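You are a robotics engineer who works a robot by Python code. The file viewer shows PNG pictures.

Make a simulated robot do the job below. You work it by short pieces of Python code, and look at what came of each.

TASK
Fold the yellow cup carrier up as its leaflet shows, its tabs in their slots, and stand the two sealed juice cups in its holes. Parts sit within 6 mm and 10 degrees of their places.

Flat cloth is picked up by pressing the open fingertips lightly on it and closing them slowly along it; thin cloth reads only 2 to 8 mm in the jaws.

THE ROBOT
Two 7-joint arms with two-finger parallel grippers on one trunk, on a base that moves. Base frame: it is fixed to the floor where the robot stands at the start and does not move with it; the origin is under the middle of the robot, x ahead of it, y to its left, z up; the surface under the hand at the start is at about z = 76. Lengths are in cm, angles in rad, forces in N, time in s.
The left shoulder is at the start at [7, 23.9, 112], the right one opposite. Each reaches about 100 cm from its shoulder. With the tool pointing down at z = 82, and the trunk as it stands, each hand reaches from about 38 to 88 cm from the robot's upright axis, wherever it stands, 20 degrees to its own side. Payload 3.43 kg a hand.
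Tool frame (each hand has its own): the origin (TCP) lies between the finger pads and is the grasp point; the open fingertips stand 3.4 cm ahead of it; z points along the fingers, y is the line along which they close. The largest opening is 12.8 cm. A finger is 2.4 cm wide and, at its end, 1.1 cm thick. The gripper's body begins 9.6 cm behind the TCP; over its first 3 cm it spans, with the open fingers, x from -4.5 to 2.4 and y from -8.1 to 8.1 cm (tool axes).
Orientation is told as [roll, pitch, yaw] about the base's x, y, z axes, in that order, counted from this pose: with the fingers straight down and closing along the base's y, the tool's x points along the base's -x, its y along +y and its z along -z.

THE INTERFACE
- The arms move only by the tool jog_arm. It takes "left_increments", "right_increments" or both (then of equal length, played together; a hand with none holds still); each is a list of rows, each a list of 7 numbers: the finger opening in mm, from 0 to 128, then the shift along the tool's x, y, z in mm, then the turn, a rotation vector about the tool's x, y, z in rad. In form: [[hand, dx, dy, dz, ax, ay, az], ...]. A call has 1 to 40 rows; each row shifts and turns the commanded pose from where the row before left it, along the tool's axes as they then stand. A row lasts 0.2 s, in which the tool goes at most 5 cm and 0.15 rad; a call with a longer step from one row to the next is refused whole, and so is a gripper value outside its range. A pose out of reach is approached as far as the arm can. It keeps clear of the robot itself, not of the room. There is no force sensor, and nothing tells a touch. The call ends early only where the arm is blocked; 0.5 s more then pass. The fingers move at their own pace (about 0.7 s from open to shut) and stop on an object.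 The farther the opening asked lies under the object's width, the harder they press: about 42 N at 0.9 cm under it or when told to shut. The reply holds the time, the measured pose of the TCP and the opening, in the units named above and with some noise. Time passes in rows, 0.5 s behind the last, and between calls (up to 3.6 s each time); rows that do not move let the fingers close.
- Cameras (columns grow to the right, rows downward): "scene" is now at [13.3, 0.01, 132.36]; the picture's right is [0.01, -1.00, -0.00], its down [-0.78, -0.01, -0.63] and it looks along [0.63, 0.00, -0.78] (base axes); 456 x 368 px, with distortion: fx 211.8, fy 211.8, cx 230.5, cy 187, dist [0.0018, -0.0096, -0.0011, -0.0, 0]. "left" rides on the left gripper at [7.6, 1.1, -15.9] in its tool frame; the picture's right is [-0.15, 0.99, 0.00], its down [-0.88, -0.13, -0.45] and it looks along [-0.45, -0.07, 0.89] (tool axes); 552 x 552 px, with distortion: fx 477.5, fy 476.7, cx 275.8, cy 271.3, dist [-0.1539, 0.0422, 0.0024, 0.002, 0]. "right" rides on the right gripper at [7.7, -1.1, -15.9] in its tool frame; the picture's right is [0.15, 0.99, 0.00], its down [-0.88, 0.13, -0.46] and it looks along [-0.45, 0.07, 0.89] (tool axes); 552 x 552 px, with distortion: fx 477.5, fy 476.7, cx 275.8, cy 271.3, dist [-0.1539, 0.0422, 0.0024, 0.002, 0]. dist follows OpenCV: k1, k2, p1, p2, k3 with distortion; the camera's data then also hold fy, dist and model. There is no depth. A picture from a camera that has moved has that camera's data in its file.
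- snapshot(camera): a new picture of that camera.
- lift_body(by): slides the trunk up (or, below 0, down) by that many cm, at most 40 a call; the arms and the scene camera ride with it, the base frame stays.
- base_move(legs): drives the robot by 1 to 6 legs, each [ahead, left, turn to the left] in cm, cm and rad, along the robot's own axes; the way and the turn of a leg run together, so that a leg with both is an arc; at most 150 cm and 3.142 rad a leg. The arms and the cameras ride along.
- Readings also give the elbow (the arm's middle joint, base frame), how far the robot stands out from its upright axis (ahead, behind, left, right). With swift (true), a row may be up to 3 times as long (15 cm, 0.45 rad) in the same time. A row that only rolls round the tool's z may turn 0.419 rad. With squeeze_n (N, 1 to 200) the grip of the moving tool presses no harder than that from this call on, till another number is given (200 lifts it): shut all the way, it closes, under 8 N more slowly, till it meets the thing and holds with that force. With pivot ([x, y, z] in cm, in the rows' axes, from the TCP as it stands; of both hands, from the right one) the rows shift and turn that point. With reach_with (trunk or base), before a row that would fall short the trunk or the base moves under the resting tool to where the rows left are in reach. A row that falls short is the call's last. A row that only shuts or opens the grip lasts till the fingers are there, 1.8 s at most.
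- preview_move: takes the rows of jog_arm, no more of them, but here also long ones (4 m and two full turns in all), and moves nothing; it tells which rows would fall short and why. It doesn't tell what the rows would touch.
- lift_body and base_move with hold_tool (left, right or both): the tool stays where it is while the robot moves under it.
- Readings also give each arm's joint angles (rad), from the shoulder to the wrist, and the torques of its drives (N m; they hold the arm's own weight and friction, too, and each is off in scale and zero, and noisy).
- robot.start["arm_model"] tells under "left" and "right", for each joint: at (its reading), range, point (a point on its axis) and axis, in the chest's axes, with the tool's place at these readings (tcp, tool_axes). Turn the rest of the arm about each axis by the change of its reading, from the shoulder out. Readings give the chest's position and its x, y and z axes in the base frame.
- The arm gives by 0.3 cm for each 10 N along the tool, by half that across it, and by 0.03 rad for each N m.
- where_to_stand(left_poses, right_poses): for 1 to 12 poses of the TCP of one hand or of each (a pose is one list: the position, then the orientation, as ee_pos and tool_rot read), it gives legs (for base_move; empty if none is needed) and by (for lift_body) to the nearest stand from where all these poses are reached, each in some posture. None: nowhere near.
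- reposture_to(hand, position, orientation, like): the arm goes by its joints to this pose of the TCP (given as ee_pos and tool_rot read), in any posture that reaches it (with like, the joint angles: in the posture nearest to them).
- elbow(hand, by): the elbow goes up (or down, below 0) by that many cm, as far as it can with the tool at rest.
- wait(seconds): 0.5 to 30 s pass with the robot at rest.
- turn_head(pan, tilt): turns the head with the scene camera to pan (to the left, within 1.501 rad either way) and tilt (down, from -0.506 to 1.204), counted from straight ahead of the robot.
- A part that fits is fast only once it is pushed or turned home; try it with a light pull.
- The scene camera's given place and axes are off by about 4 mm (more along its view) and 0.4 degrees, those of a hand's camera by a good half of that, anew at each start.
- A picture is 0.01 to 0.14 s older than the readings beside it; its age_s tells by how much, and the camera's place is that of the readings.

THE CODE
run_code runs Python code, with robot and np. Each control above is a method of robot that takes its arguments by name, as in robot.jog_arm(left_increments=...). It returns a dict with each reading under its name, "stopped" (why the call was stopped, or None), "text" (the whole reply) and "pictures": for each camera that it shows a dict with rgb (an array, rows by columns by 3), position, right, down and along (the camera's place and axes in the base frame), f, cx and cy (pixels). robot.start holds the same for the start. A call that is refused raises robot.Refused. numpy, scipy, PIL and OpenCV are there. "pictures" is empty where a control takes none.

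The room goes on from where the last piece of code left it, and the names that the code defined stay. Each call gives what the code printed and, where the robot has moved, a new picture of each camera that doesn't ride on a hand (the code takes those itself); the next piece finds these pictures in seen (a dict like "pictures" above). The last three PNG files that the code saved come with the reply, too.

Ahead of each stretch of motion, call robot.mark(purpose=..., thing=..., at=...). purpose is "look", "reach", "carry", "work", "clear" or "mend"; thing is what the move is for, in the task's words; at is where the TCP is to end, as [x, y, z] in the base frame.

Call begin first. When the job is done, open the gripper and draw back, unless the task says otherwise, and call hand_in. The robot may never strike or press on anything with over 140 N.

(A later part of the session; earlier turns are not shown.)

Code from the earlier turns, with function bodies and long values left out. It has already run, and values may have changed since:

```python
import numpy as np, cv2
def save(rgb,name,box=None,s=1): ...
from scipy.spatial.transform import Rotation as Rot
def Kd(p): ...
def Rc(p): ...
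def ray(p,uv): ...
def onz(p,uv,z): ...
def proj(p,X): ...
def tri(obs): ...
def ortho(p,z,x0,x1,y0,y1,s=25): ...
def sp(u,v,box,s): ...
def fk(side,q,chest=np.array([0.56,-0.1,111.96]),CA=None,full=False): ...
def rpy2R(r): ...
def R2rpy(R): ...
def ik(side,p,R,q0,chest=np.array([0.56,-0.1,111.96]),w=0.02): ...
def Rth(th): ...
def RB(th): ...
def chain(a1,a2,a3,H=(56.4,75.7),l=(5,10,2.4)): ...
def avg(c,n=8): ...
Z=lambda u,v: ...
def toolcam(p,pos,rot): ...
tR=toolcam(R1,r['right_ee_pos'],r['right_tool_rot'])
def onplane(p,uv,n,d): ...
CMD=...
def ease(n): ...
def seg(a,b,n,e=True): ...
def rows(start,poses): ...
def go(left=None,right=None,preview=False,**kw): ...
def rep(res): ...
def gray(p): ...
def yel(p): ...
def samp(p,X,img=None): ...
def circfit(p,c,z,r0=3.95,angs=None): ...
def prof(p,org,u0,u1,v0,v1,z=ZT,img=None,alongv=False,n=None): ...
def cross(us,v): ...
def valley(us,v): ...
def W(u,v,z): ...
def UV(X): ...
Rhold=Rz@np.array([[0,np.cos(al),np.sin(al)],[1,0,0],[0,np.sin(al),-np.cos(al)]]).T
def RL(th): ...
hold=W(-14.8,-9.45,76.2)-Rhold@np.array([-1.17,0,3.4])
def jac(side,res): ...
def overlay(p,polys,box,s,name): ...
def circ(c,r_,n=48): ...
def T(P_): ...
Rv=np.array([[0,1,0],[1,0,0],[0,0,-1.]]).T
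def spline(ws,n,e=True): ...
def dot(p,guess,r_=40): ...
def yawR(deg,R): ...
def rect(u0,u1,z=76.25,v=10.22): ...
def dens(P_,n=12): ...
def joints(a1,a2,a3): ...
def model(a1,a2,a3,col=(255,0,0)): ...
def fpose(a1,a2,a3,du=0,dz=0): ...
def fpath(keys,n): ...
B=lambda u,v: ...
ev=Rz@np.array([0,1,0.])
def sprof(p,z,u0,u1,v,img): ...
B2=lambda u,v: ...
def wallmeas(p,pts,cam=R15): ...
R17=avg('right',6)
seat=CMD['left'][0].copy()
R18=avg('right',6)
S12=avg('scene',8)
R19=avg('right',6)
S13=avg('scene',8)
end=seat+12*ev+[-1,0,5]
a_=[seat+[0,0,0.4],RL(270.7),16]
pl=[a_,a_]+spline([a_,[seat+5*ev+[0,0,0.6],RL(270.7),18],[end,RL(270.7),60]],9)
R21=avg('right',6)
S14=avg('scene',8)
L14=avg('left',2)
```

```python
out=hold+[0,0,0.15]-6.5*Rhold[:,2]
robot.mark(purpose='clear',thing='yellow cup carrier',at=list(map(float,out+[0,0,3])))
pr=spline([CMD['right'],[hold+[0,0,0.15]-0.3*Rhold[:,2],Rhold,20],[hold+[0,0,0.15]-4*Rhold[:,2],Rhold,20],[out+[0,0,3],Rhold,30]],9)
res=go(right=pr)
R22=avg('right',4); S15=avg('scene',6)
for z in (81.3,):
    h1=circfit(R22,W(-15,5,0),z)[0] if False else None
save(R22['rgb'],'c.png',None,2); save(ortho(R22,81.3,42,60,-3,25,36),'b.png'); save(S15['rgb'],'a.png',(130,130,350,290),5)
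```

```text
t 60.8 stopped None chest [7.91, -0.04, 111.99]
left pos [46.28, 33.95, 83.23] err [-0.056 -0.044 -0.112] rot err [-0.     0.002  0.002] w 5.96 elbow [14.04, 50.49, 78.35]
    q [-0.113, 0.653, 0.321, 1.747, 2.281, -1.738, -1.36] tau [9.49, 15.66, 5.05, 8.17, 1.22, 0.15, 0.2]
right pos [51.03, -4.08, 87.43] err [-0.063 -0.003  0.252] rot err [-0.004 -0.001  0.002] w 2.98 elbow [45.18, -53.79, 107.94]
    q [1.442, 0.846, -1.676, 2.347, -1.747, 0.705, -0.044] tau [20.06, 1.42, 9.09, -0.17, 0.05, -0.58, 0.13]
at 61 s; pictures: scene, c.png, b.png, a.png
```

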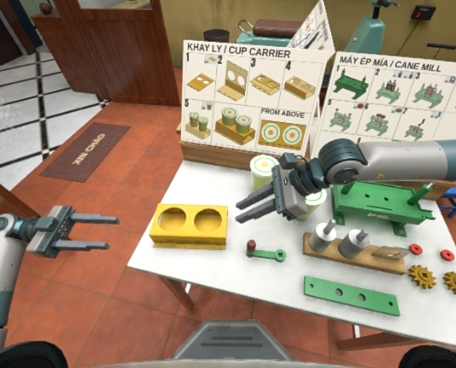

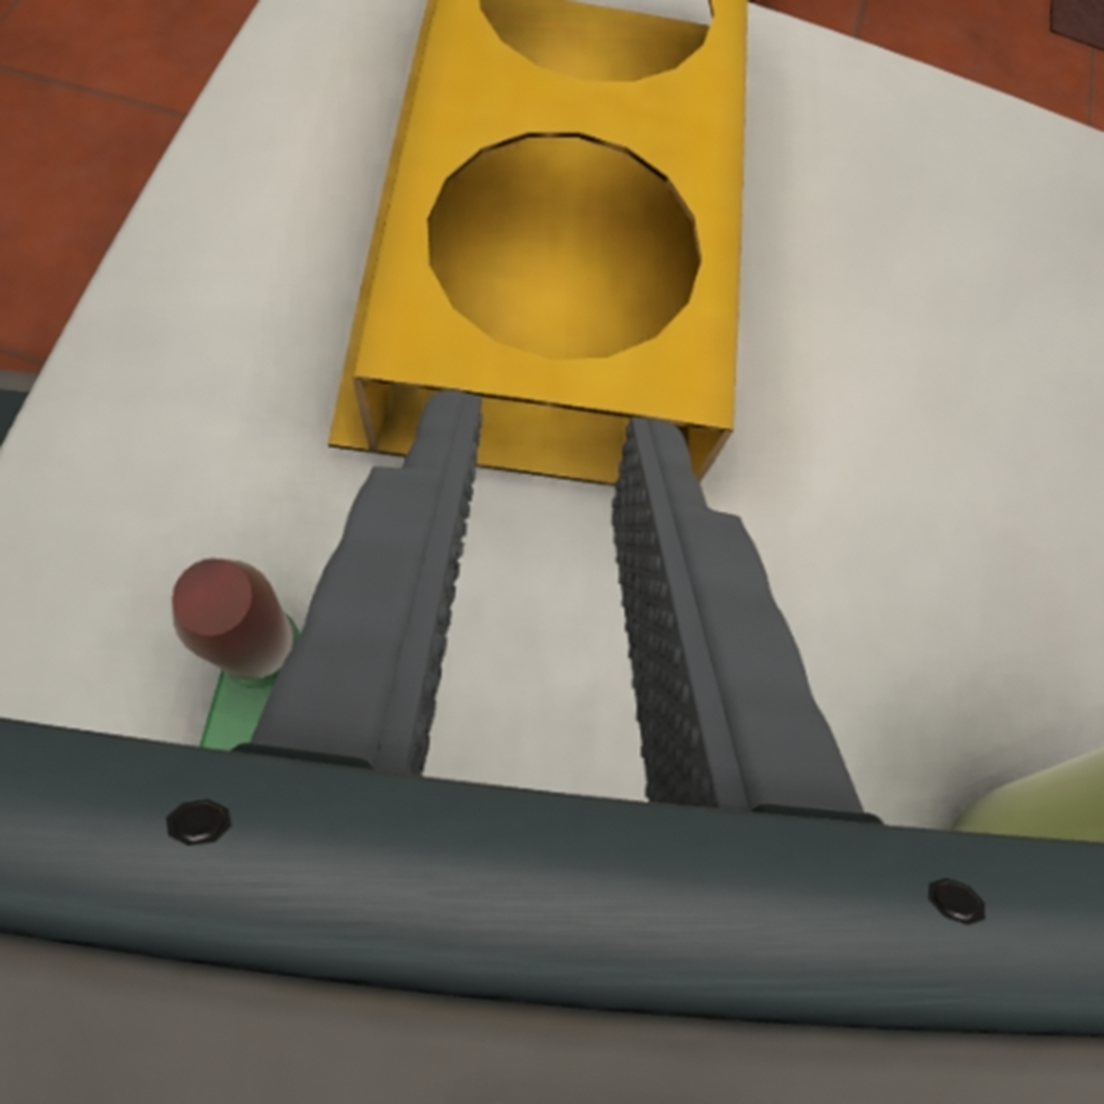

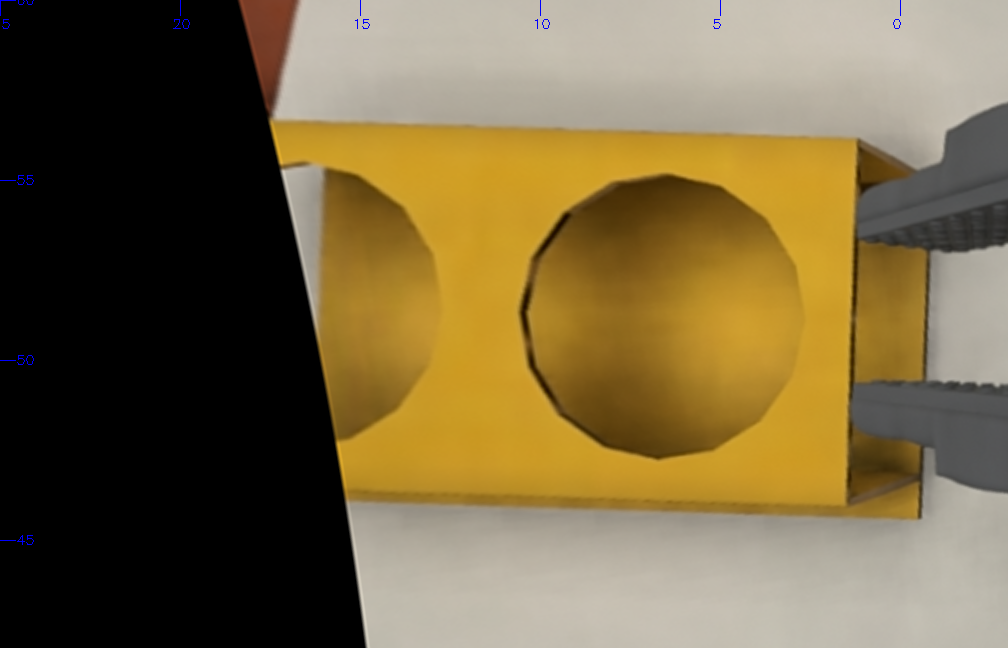

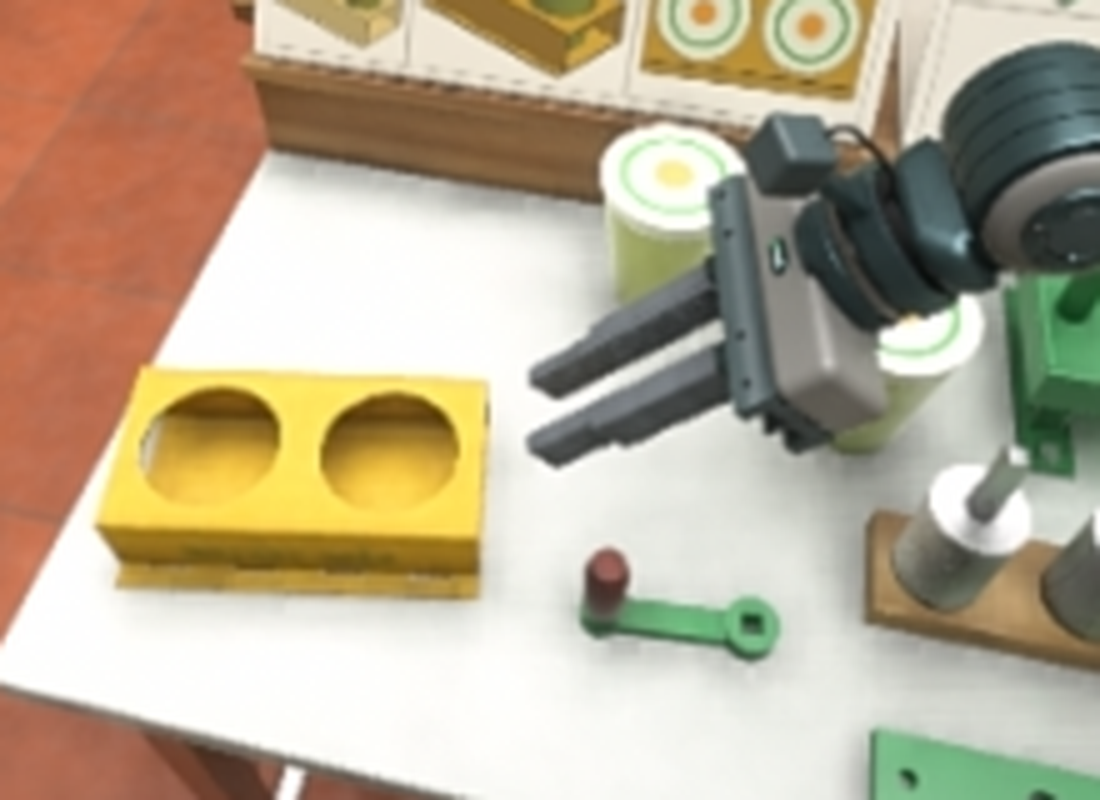

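```python
Rc1=yawR(48,Rv)
g1=np.array([67.45,-10.0,86.4])
robot.mark(purpose='reach',thing='far juice cup',at=list(map(float,g1)))
Rm_=yawR(22,Rot.from_rotvec([-0.42,0,0]).as_matrix()@Rhold)
pr=spline([CMD['right'],[np.array([58,-7,93.0]),Rm_,75],[g1+[0,0,6.0],Rc1,108]],13)
print(go(right=pr,preview=True)['text'],np.linalg.norm(np.array(rows(CMD['right'],pr))[:,4:],axis=1).max())
res=go(right=pr)
R23=avg('right',3); save(R23['rgb'],'c.png',None,2)
d=dot(R23,proj(R23,[[67.45,-10,86.9]])[0]); print(d,onz(R23,[d[0]],86.9))
```

```text
every row is in reach 0.110965178523121
t 64.3 stopped None chest [7.97, 0.15, 112.0]
left pos [46.39, 34.14, 83.28] err [ 0.054  0.146 -0.062] rot err [-0.001  0.001 -0.001] w 5.96 elbow [13.91, 50.69, 78.48]
    q [-0.115, 0.653, 0.323, 1.747, 2.281, -1.74, -1.36] tau [10.03, 15.48, 4.57, 7.82, 1.41, 0.24, 0.19]
right pos [67.26, -9.97, 92.48] err [-0.19  0.03  0.08] rot err [ 0.002 -0.001  0.   ] w 10.84 elbow [53.12, -41.15, 119.78]
    q [1.78, 0.48, -1.754, 1.758, -1.407, 1.452, -1.159] tau [26.92, -0.78, 9.69, -3.15, 0.04, 0.27, 0.09]
(array([275.161, 206.534]), np.int32(2022)) [[ 67.258 -10.042  86.9  ]]
at 64 s; pictures: scene, c.png
```

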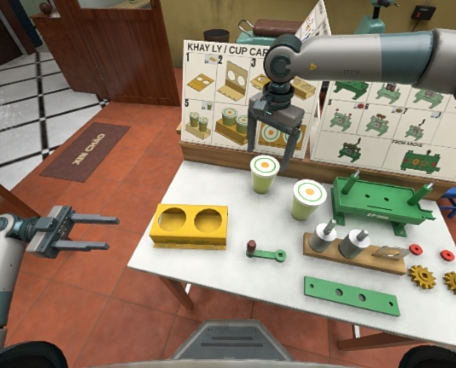

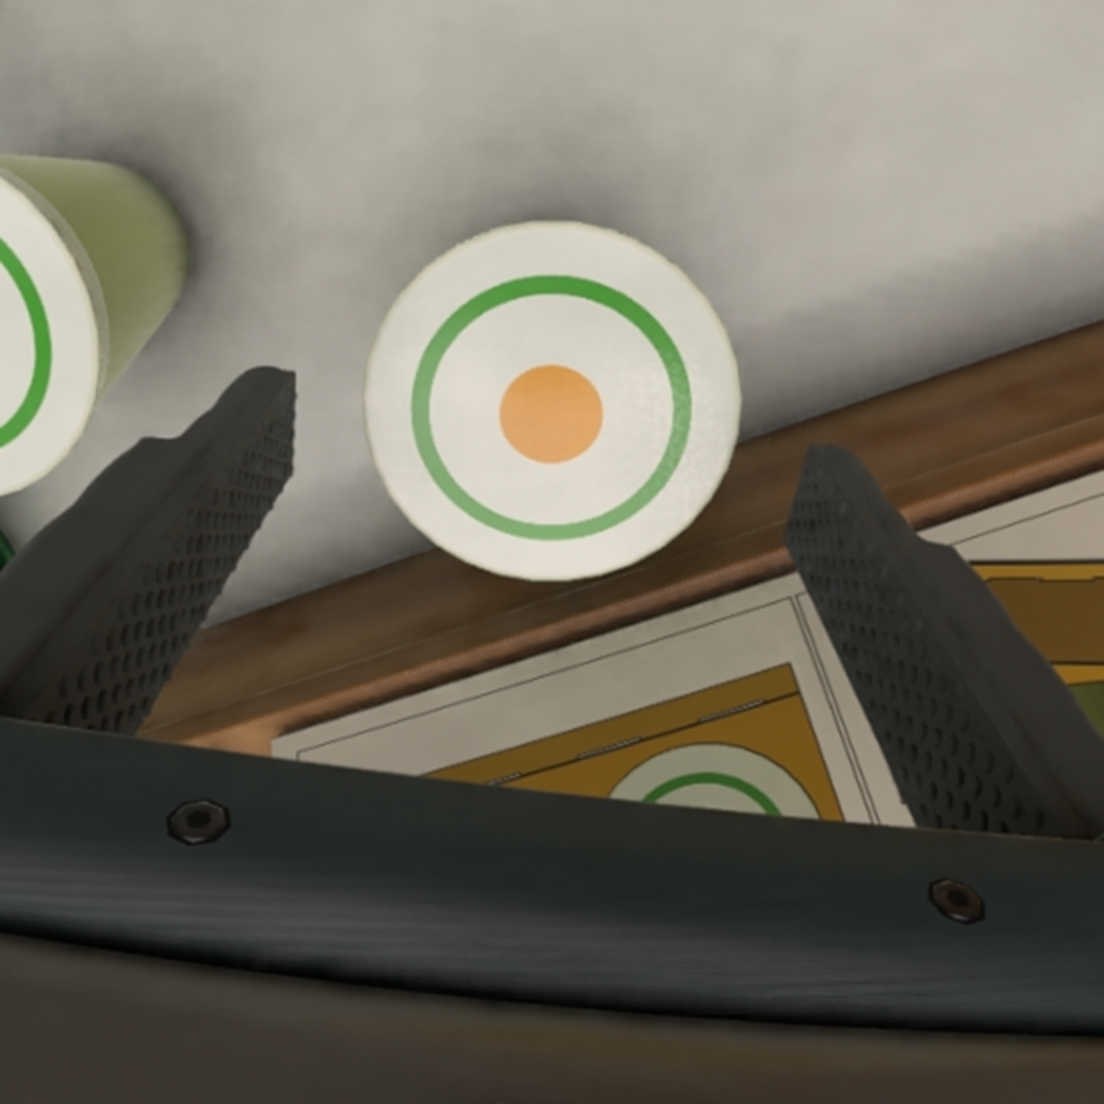

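```python
g1=np.array([67.42,-10.04,86.4])
res=go(right=seg(CMD['right'],[g1,Rc1,108],6))
res=go(right=[[g1,Rc1,0]],squeeze_n=16)
R24=avg('right',2); save(R24['rgb'],'c.png',None,1)
d=dot(R24,Z(550,530)); print(d,onz(R24,[d[0]],86.9),onz(tR,[d[0]],-0.5))
```

```text
t 66.0 stopped None chest [8.16, 0.14, 112.16]
left pos [46.4, 34.13, 83.26] err [ 0.064  0.136 -0.082] rot err [-0.001  0.001  0.   ] w 5.96 elbow [13.99, 50.66, 78.7]
    q [-0.115, 0.651, 0.321, 1.744, 2.279, -1.742, -1.365] tau [9.72, 14.69, 4.87, 8.39, 1.36, 0.19, 0.29]
right pos [67.24, -10.04, 86.55] err [-0.18  0.    0.15] rot err [-0.002  0.001  0.002] w 10.84 elbow [53.86, -40.7, 116.64]
    q [1.7, 0.473, -1.805, 1.763, -1.492, 1.377, -1.143] tau [26.47, 0.51, 10.28, -1.87, -0.03, 0.17, 0.19]
t 67.4 stopped None chest [8.15, 0.15, 112.16]
left pos [46.4, 34.14, 83.28] err [ 0.064  0.146 -0.062] rot err [-0.001  0.001 -0.001] w 5.96 elbow [13.99, 50.66, 78.7]
    q [-0.115, 0.651, 0.321, 1.744, 2.279, -1.742, -1.365] tau [10.09, 15.01, 4.41, 8.03, 1.32, 0.3, 0.33]
right pos [67.26, -9.99, 86.59] err [-0.16  0.05  0.19] rot err [-0.004  0.004  0.001] w 8.62 elbow [53.85, -40.74, 116.47]
    q [1.7, 0.469, -1.805, 1.758, -1.489, 1.381, -1.145] tau [25.51, -0.32, 9.7, -2.43, -0.07, 0.4, 0.12]
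(array([274.155, 262.823]), np.int32(3256)) [[67.177 -9.945 86.9  ]] [[ 0.25  -0.065 -0.5  ]]
at 67 s; pictures: scene, c.png
```

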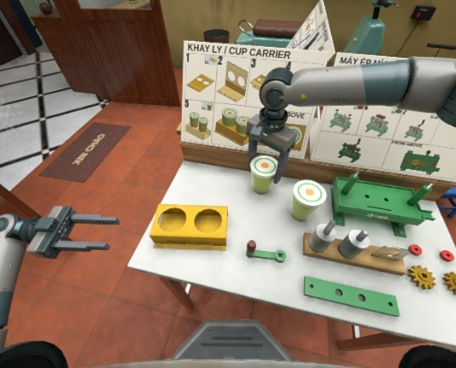

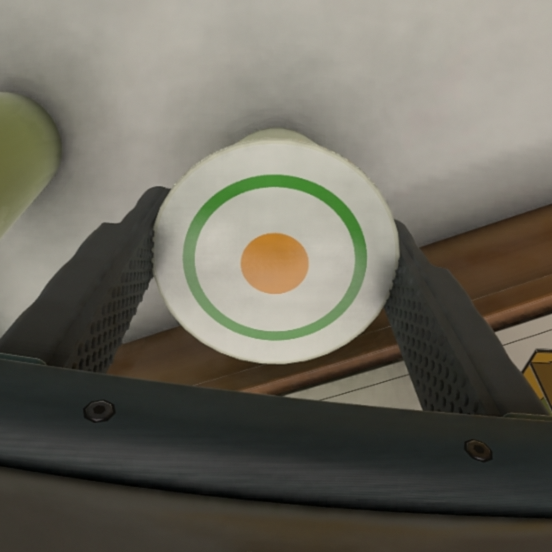

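```python
HL=np.array([51.49,16.65,0]); HR=np.array([51.19,6.61,0])
tg=HL-0.15*Rc1[:,0]
robot.mark(purpose='carry',thing='far juice cup, into the left hole',at=[float(tg[0]),float(tg[1]),86.7])
pr=spline([CMD['right'],[g1+[-0.4,0.1,3.0],Rc1,0],[np.array([62,-1.0,94.2]),Rc1,0],[tg+[0.8,-1.5,94.2],Rc1,0],[tg+[0,0,92.8],Rc1,0]],19)
print(go(right=pr,preview=True)['text'])
res=go(right=pr)
R25=avg('right',3); S16=avg('scene',6); L15=avg('left',2)
hp=[(circ(HL+[0,0,81.3],3.92),(255,0,0)),(circ(HR+[0,0,81.3],3.92),(255,0,0))]
overlay(R25,hp,(0,0,552,420),2,'c.png'); save(S16['rgb'],'a.png',(120,150,260,275),7); save(L15['rgb'],'b.png',(230,0,552,260),3)
print(dot(R25,Z(550,530)))
```

```text
every row is in reach
t 71.8 stopped None chest [8.07, 0.25, 112.02]
left pos [46.41, 34.13, 83.28] err [ 0.074  0.136 -0.062] rot err [-0.     0.001  0.   ] w 5.96 elbow [13.83, 50.68, 78.34]
    q [-0.115, 0.653, 0.323, 1.752, 2.281, -1.737, -1.356] tau [9.94, 15.72, 4.49, 7.57, 1.28, 0.28, 0.22]
right pos [51.6, 16.55, 92.89] err [-0.001  0.     0.09 ] rot err [0.    0.005 0.002] w 8.61 elbow [55.66, -16.96, 122.09]
    q [1.815, -0.093, -1.686, 1.745, -1.351, 1.395, -0.607] tau [24.55, 4.09, 11.77, -3.39, 0.03, 0.11, 0.25]
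(array([274.178, 262.802]), np.int32(3247))
at 72 s; pictures: scene, c.png, a.png, b.png
```

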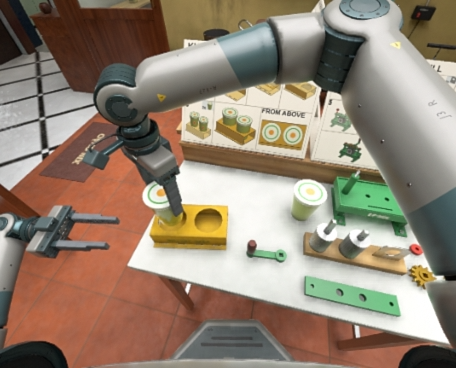

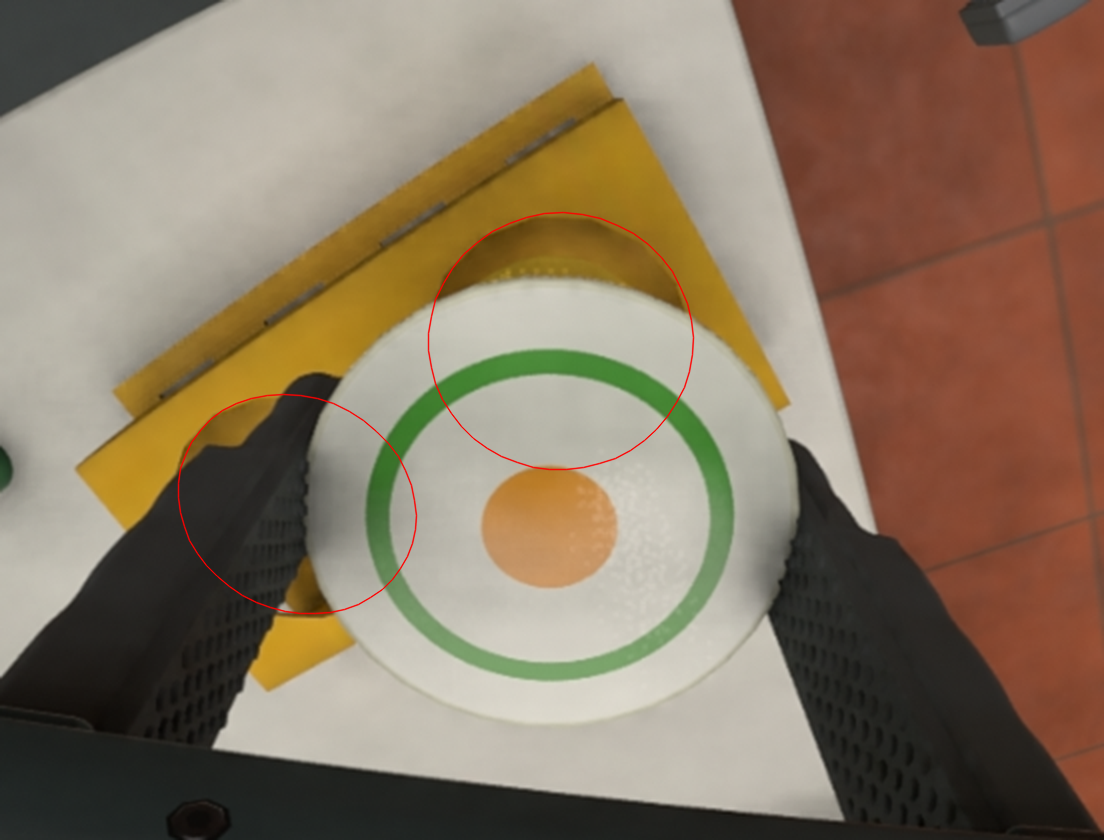

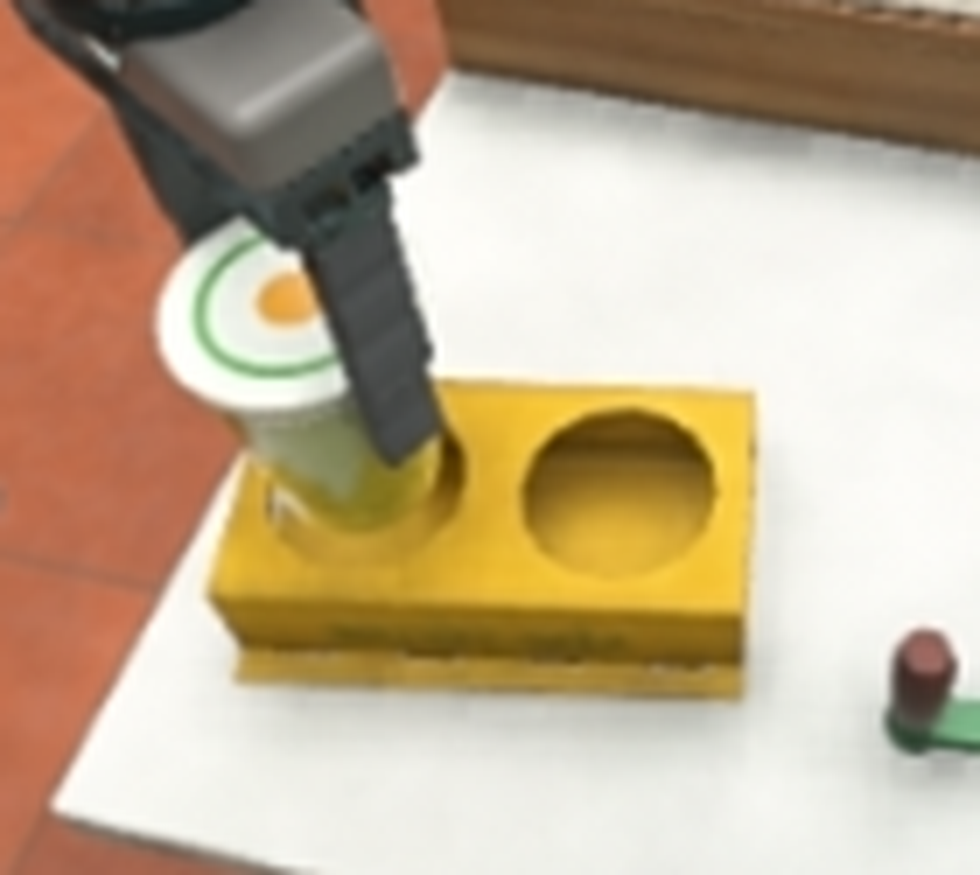

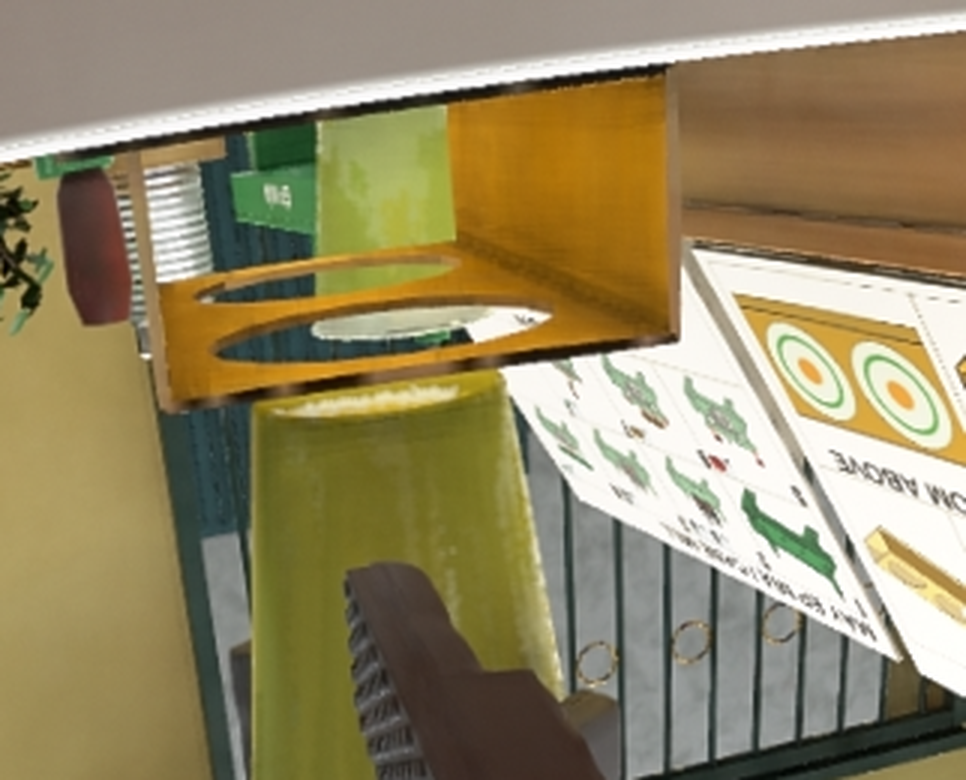

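```python
tg=tg+[0.1,0,0]
res=go(right=spline([CMD['right'],[tg+[0,0,91.5],Rc1,0],[tg+[0,0,86.68],Rc1,0]],9))
R26=avg('right',3); L16=avg('left',2); S17=avg('scene',4)
overlay(R26,hp,(0,0,552,420),2,'c.png'); save(L16['rgb'],'b.png',(230,0,552,260),3)
print(dot(R26,Z(550,530)))
```

```text
t 74.0 stopped None chest [8.0, 0.28, 111.79]
left pos [46.41, 34.15, 83.27] err [ 0.074  0.156 -0.072] rot err [-0.     0.001  0.   ] w 5.96 elbow [14.16, 50.78, 78.1]
    q [-0.115, 0.653, 0.325, 1.756, 2.283, -1.735, -1.354] tau [10.6, 15.52, 4.79, 7.59, 1.35, 0.25, 0.28]
right pos [51.59, 16.56, 87.03] err [-0.111  0.01   0.35 ] rot err [0.002 0.008 0.   ] w 8.61 elbow [56.41, -16.32, 118.4]
    q [1.745, -0.108, -1.775, 1.751, -1.435, 1.319, -0.588] tau [24.86, 2.62, 10.73, -2.89, -0.03, 0.19, 0.16]
(array([274.169, 262.85 ]), np.int32(3247))
at 74 s; pictures: scene, c.png, b.png
```

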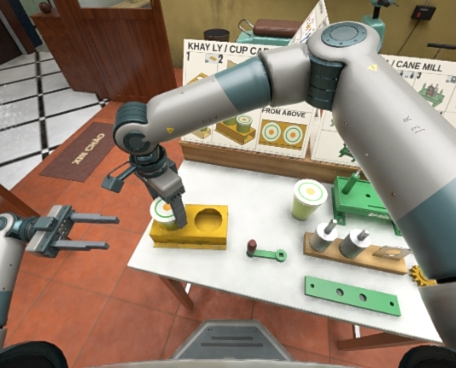

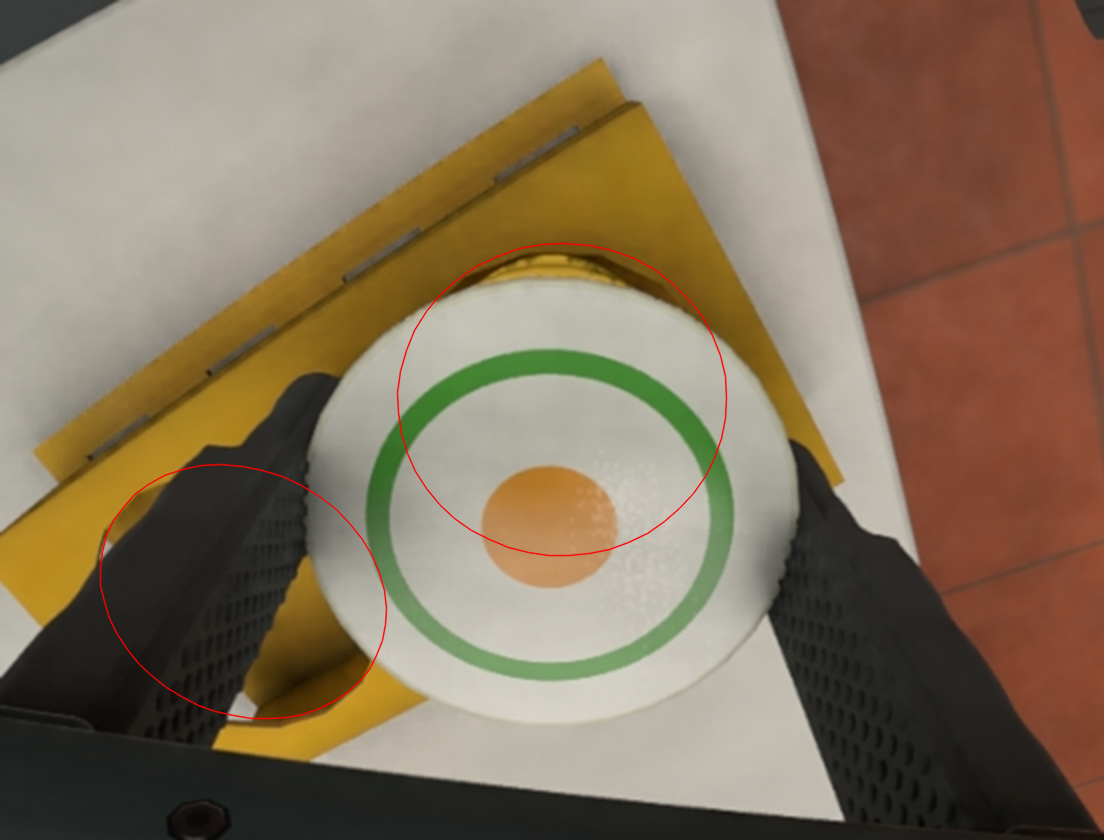

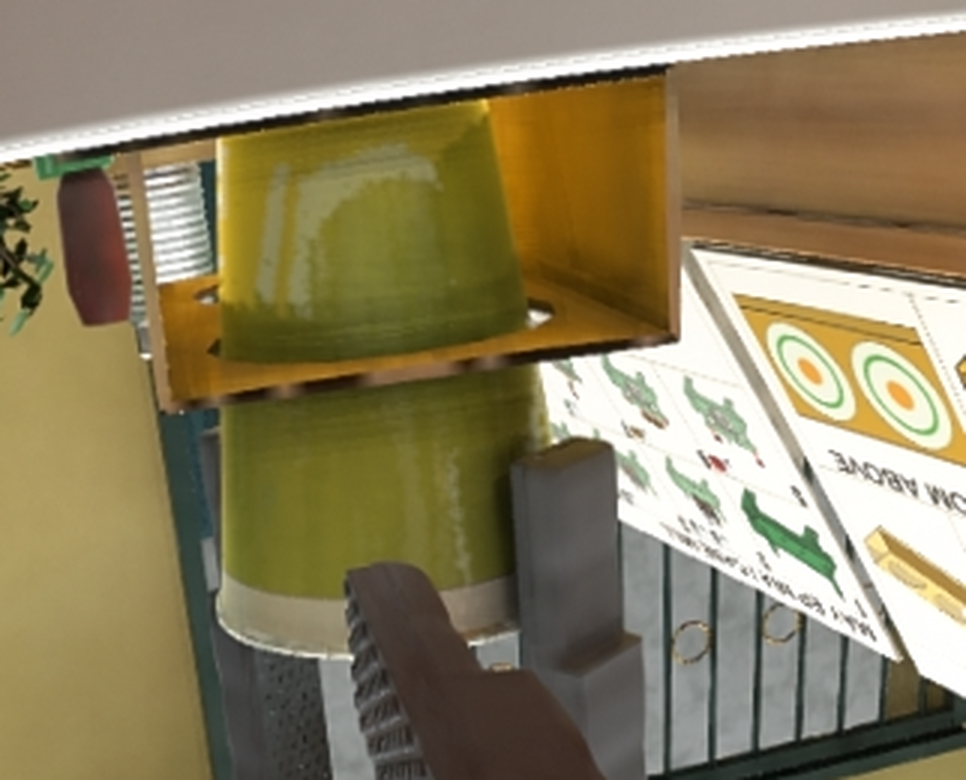

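```python
res=go(right=seg(CMD['right'],[tg+[0.04,0,86.5],Rc1,0],2))
R27=avg('right',2); print(dot(R27,Z(550,530)))
robot.mark(purpose='clear',thing='far juice cup',at=[float(tg[0]),float(tg[1]),93.0])
res=robot.jog_arm(right_increments=[[106,0,0,0,0,0,0]]); CMD['right'][2]=106; print(res['right_width'])
Rc3=yawR(-4,Rv)
g3=np.array([56.95,-21.25,86.4])
robot.mark(purpose='reach',thing='second juice cup',at=list(map(float,g3)))
pr=spline([CMD['right'],[tg+[0,0,92.3],Rc1,106],[np.array([53,2,94.2]),yawR(28,Rv),106],[g3+[0,0,6.4],Rc3,106]],18)
print(go(right=pr,preview=True)['text'])
res=go(right=pr)
R28=avg('right',3); L17=avg('left',2); S18=avg('scene',4)
save(R28['rgb'],'c.png',None,2); save(L17['rgb'],'b.png',(230,0,552,260),3)
d=dot(R28,proj(R28,[[56.95,-21.25,86.9]])[0]); print(d,onz(R28,[d[0]],86.9))
```

```text
t 74.4 stopped None chest [7.97, 0.27, 111.79]
left pos [46.39, 34.14, 83.28] err [ 0.054  0.146 -0.062] rot err [-0.     0.002  0.001] w 5.96 elbow [14.16, 50.78, 78.1]
    q [-0.115, 0.653, 0.325, 1.754, 2.283, -1.735, -1.354] tau [9.95, 14.85, 4.7, 7.75, 1.31, 0.29, 0.07]
right pos [51.57, 16.57, 87.03] err [-0.171  0.02   0.53 ] rot err [0.001 0.004 0.001] w 8.61 elbow [56.45, -16.12, 118.68]
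    q [1.745, -0.108, -1.775, 1.751, -1.435, 1.321, -0.588] tau [23.1, 2.09, 8.85, -3.11, -0.04, 0.31, 0.17]
(array([274.169, 262.85 ]), np.int32(3247))
10.64
every row is in reach
t 79.1 stopped None chest [8.05, 0.08, 111.83]
left pos [46.39, 34.09, 83.31] err [ 0.054  0.096 -0.032] rot err [0.    0.001 0.001] w 5.96 elbow [13.9, 50.7, 78.51]
    q [-0.113, 0.653, 0.325, 1.751, 2.283, -1.738, -1.356] tau [10.8, 15.35, 4.07, 8.53, 1.39, 0.22, 0.22]
right pos [56.92, -21.2, 92.92] err [-0.03  0.05  0.12] rot err [-0.001  0.008  0.003] w 10.64 elbow [45.08, -52.4, 121.88]
    q [1.916, 0.799, -1.871, 2.162, -1.395, 1.401, -0.195] tau [21.2, -2.54, 8.52, -2.62, -0.05, 0.3, 0.21]
(array([275.161, 205.263]), np.int32(1963)) [[ 56.928 -21.292  86.9  ]]
at 79 s; pictures: scene, c.png, b.png
```

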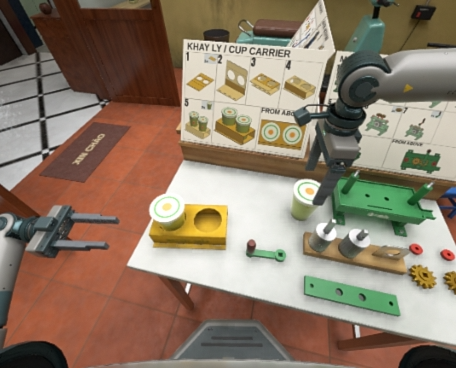

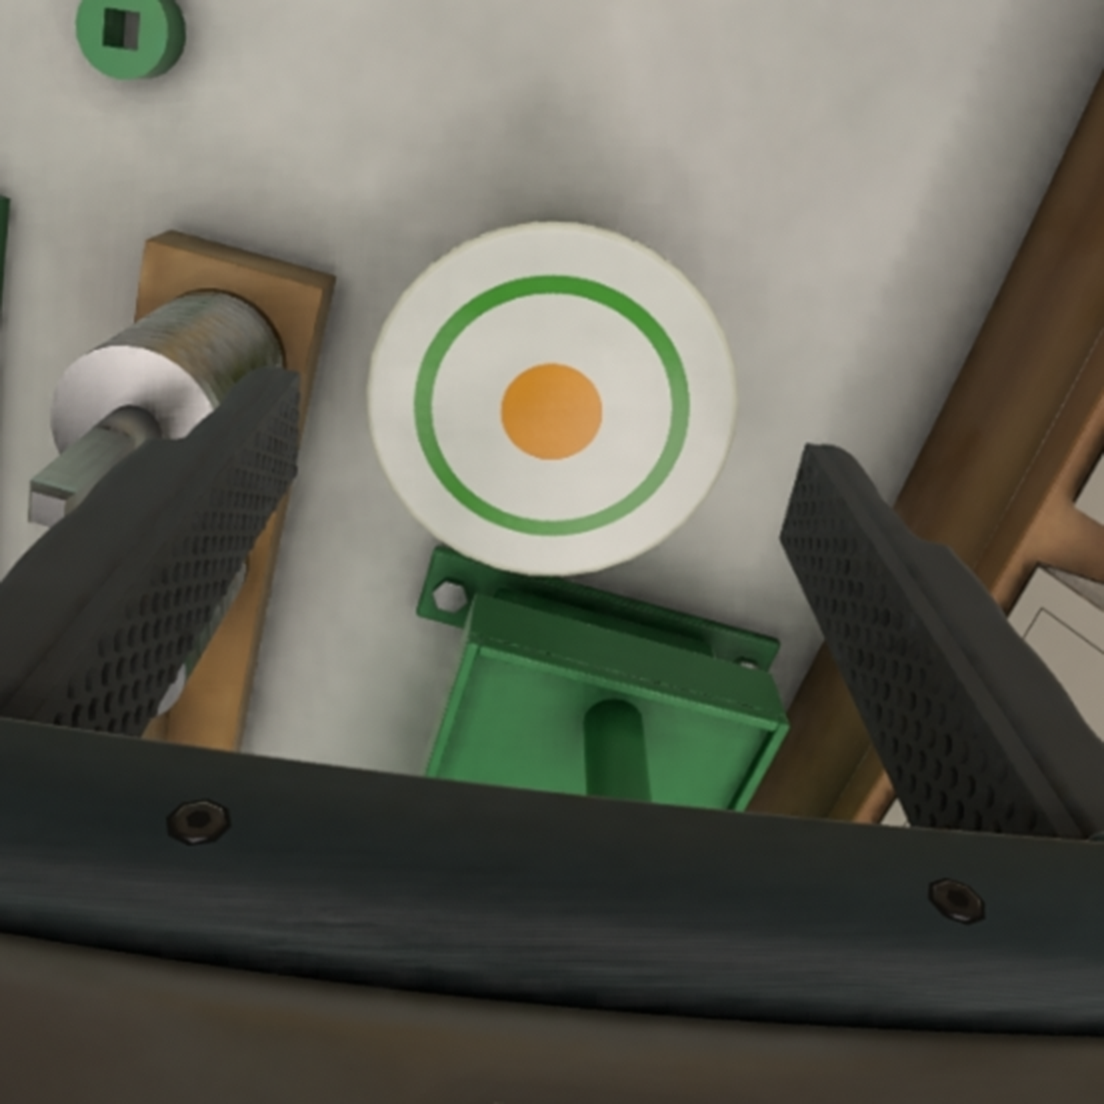

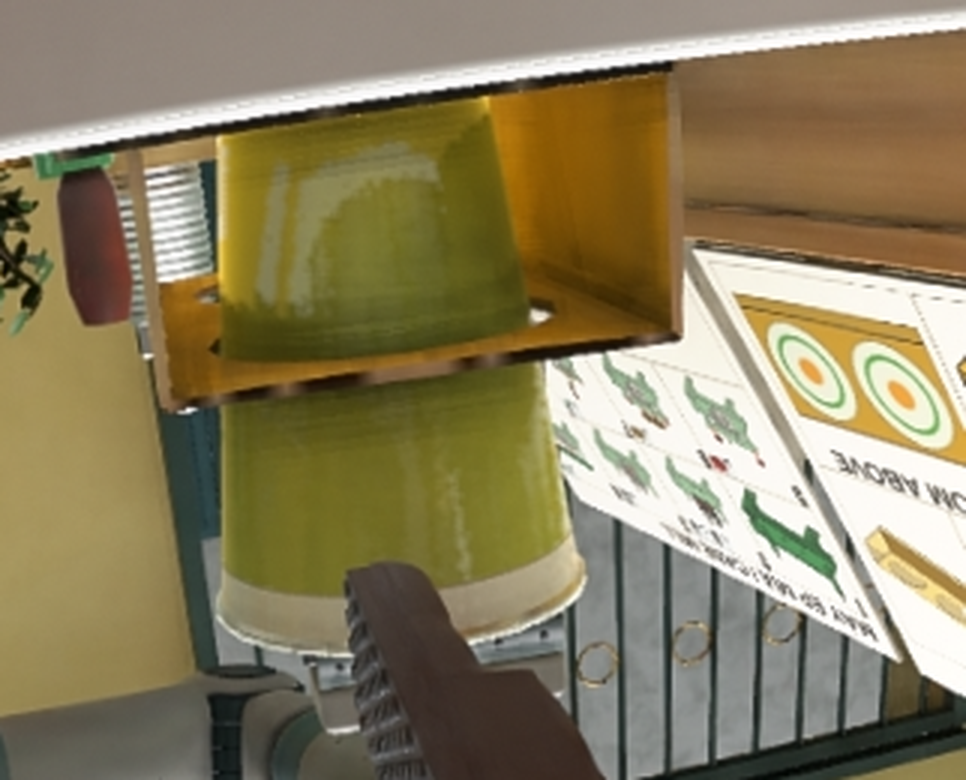

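```python
g3=np.array([56.95,-21.3,86.4])
res=go(right=seg(CMD['right'],[g3,Rc3,106],6))
res=go(right=[[g3,Rc3,0]],squeeze_n=16)
R29=avg('right',2); d=dot(R29,Z(550,530)); off=onz(tR,[d[0]],-0.4)[0]; print(d,off)
if 8.4<res['right_width']<9.0:
    tg2=HR+[0.15,0,0]-(off[0]-0.05)*Rc3[:,0]
    robot.mark(purpose='carry',thing='second juice cup, into the right hole',at=[float(tg2[0]),float(tg2[1]),86.7])
    pr=spline([CMD['right'],[g3+[0,0.3,3.0],Rc3,0],[np.array([55.5,-12,94.0]),Rc3,0],[tg2+[0.3,-1.8,94.0],Rc3,0],[tg2+[0,0,92.8],Rc3,0]],18)
    print(go(right=pr,preview=True)['text'])
    res=go(right=pr)
    R30=avg('right',3); S19=avg('scene',6); L18=avg('left',2)
    overlay(R30,hp,(0,0,552,420),2,'c.png'); save(S19['rgb'],'a.png',(120,150,260,275),7); save(L18['rgb'],'b.png',(230,0,552,260),3)
    print(dot(R30,Z(550,530)))
```

```text
t 80.9 stopped None chest [8.05, 0.1, 111.86]
left pos [46.39, 34.1, 83.29] err [ 0.054  0.106 -0.052] rot err [-0.     0.001  0.004] w 5.96 elbow [13.9, 50.7, 78.51]
    q [-0.115, 0.653, 0.323, 1.749, 2.283, -1.738, -1.358] tau [10.37, 15.5, 4.76, 7.51, 1.39, 0.23, 0.17]
right pos [56.88, -21.27, 86.55] err [-0.07  0.03  0.15] rot err [-0.003  0.006  0.003] w 10.64 elbow [46.3, -52.39, 118.19]
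    q [1.808, 0.792, -1.929, 2.171, -1.534, 1.328, -0.162] tau [20.81, -1.96, 8.32, -2.55, -0.1, 0.1, 0.14]
t 82.8 stopped None chest [8.06, 0.08, 111.86]
left pos [46.28, 33.97, 83.23] err [-0.056 -0.024 -0.112] rot err [0.    0.003 0.002] w 5.96 elbow [13.9, 50.7, 78.51]
    q [-0.115, 0.653, 0.323, 1.749, 2.283, -1.738, -1.358] tau [9.6, 15.79, 4.61, 7.82, 1.43, 0.23, 0.26]
right pos [56.86, -21.31, 86.53] err [-0.09 -0.01  0.13] rot err [0.001 0.001 0.005] w 8.72 elbow [46.04, -52.4, 118.41]
    q [1.806, 0.798, -1.927, 2.175, -1.539, 1.325, -0.162] tau [21.21, -1.46, 9.18, -2.0, 0.15, -0.02, 0.08]
(array([274.492, 261.299]), np.int32(3336)) [ 0.264 -0.055 -0.4  ]
every row is in reach
t 87.1 stopped None chest [8.08, 0.16, 112.0]
left pos [46.28, 34.01, 83.21] err [-0.056  0.016 -0.132] rot err [-0.     0.002 -0.001] w 5.96 elbow [14.08, 50.78, 78.29]
    q [-0.115, 0.653, 0.323, 1.751, 2.281, -1.738, -1.358] tau [9.98, 15.16, 3.89, 8.44, 1.38, 0.2, 0.24]
right pos [51.36, 6.51, 93.01] err [0.035 0.113 0.21 ] rot err [0.001 0.002 0.007] w 8.72 elbow [55.44, -26.46, 124.71]
    q [1.881, 0.127, -1.759, 1.998, -1.344, 1.311, 0.304] tau [24.54, 2.71, 10.91, -3.87, -0.01, 0.15, 0.2]
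(array([274.806, 261.378]), np.int32(3353))
at 87 s; pictures: scene, c.png, a.png, b.png
```

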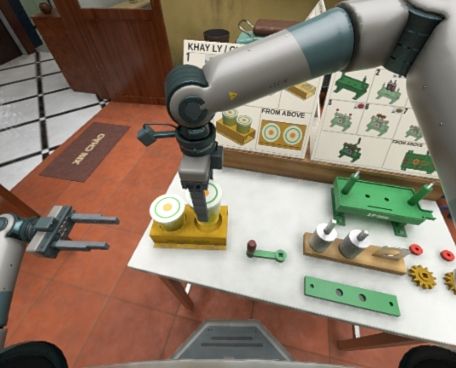

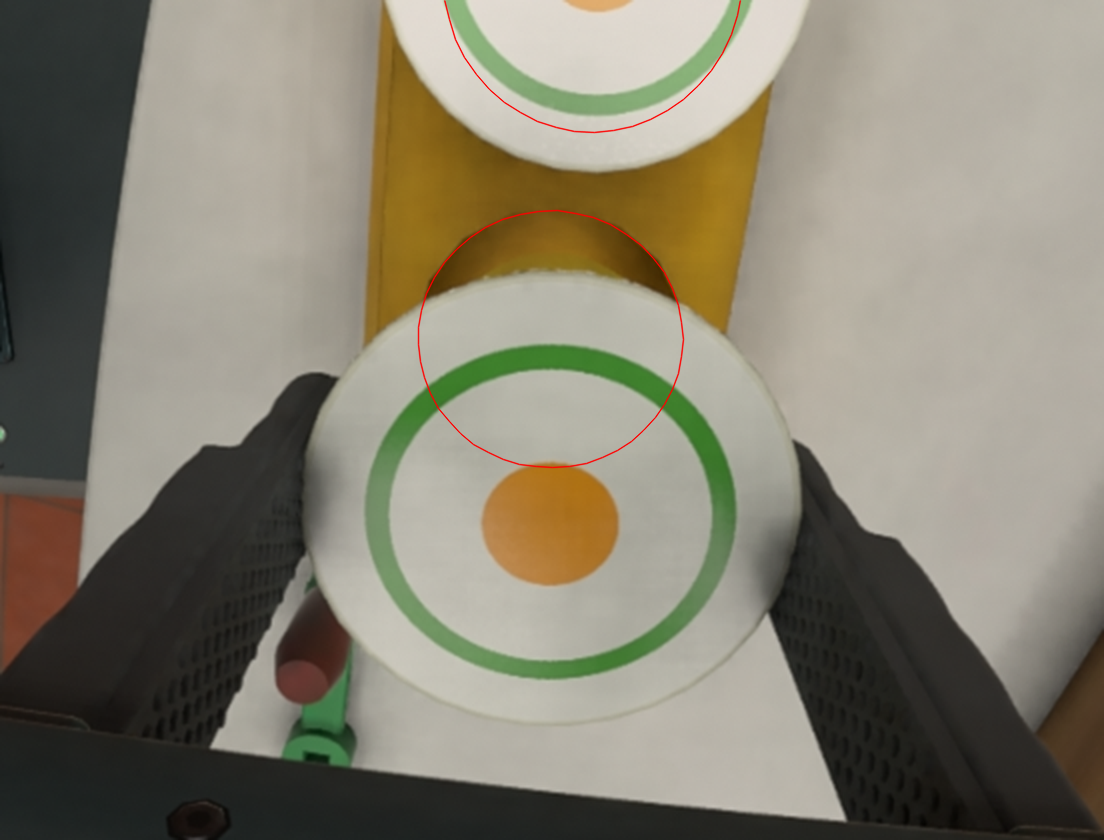

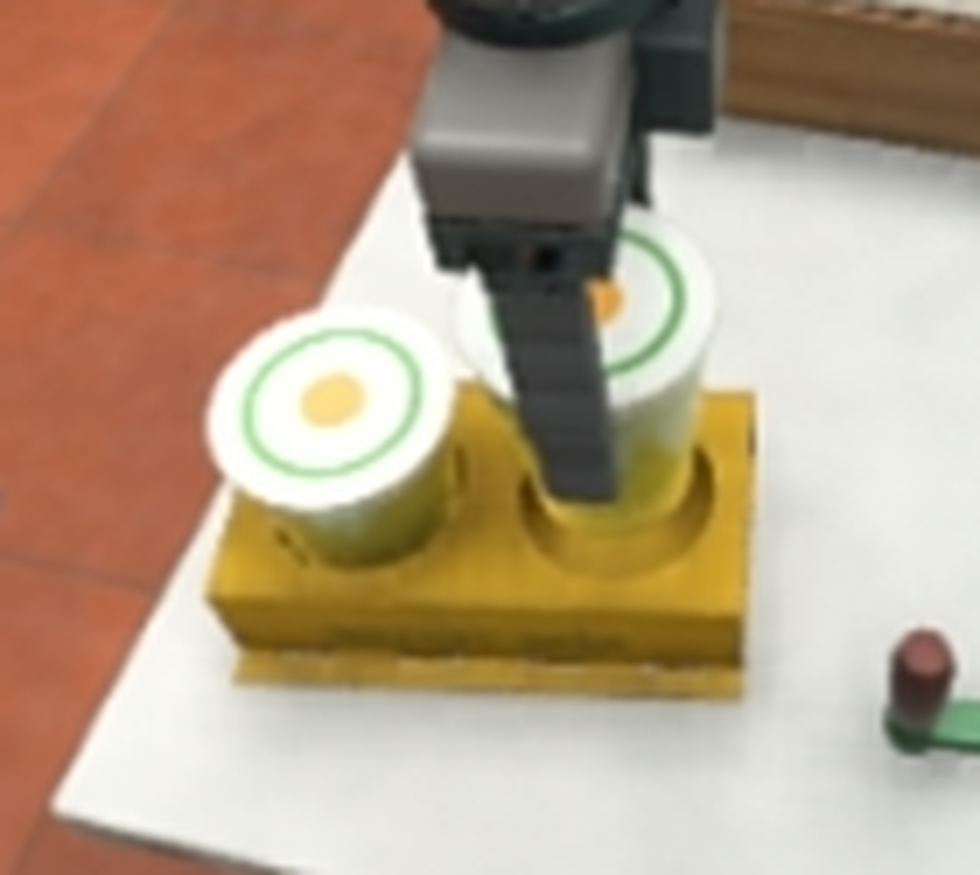

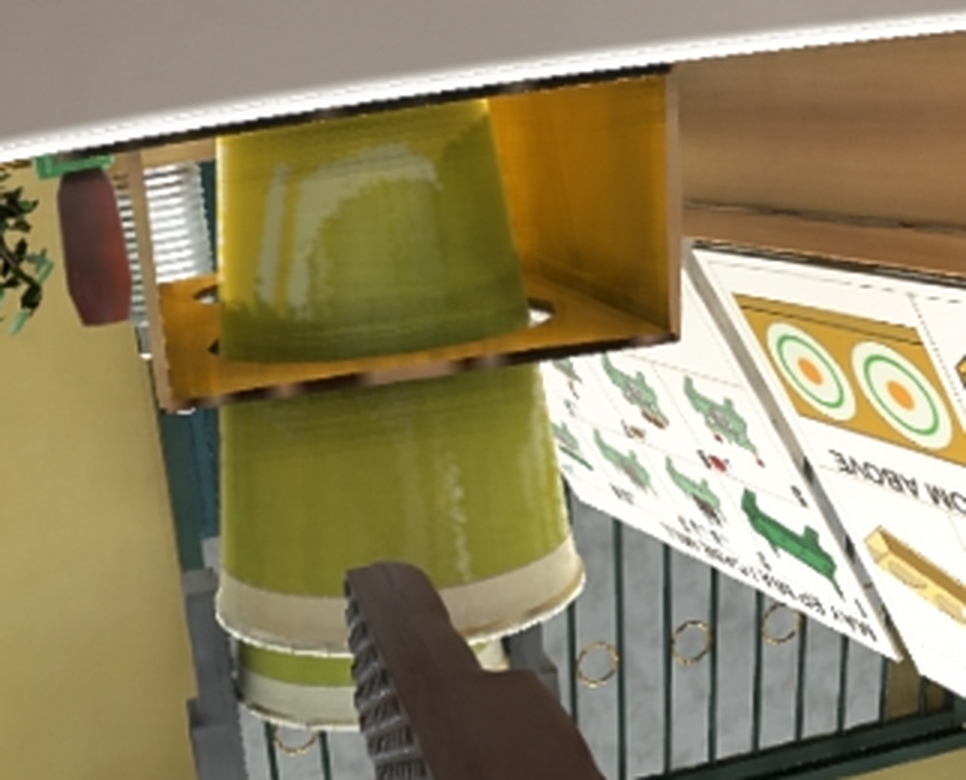

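```python
tg2=tg2+[-0.06,-0.08,0]
res=go(right=spline([CMD['right'],[tg2+[0,0,91.5],Rc3,0],[tg2+[0,0,86.6],Rc3,0]],10))
R31=avg('right',3); S20=avg('scene',6)
overlay(R31,hp,(0,0,552,420),2,'c.png'); save(S20['rgb'],'a.png',(120,150,260,275),7)
print(dot(R31,Z(550,530)))
```

```text
t 89.4 stopped None chest [8.07, 0.19, 111.82]
left pos [46.31, 34.1, 83.15] err [-0.026  0.106 -0.192] rot err [-0.     0.001  0.002] w 5.96 elbow [14.09, 50.61, 78.47]
    q [-0.115, 0.653, 0.323, 1.752, 2.283, -1.737, -1.356] tau [9.63, 15.44, 4.1, 7.7, 1.32, 0.35, 0.24]
right pos [51.27, 6.29, 86.82] err [ 0.005 -0.027  0.22 ] rot err [0.001 0.002 0.005] w 8.72 elbow [56.62, -25.54, 120.95]
    q [1.803, 0.108, -1.848, 2.009, -1.461, 1.246, 0.342] tau [24.65, 1.59, 10.32, -3.34, -0.07, 0.11, 0.15]
(array([274.816, 261.369]), np.int32(3319))
at 89 s; pictures: scene, c.png, a.png
```

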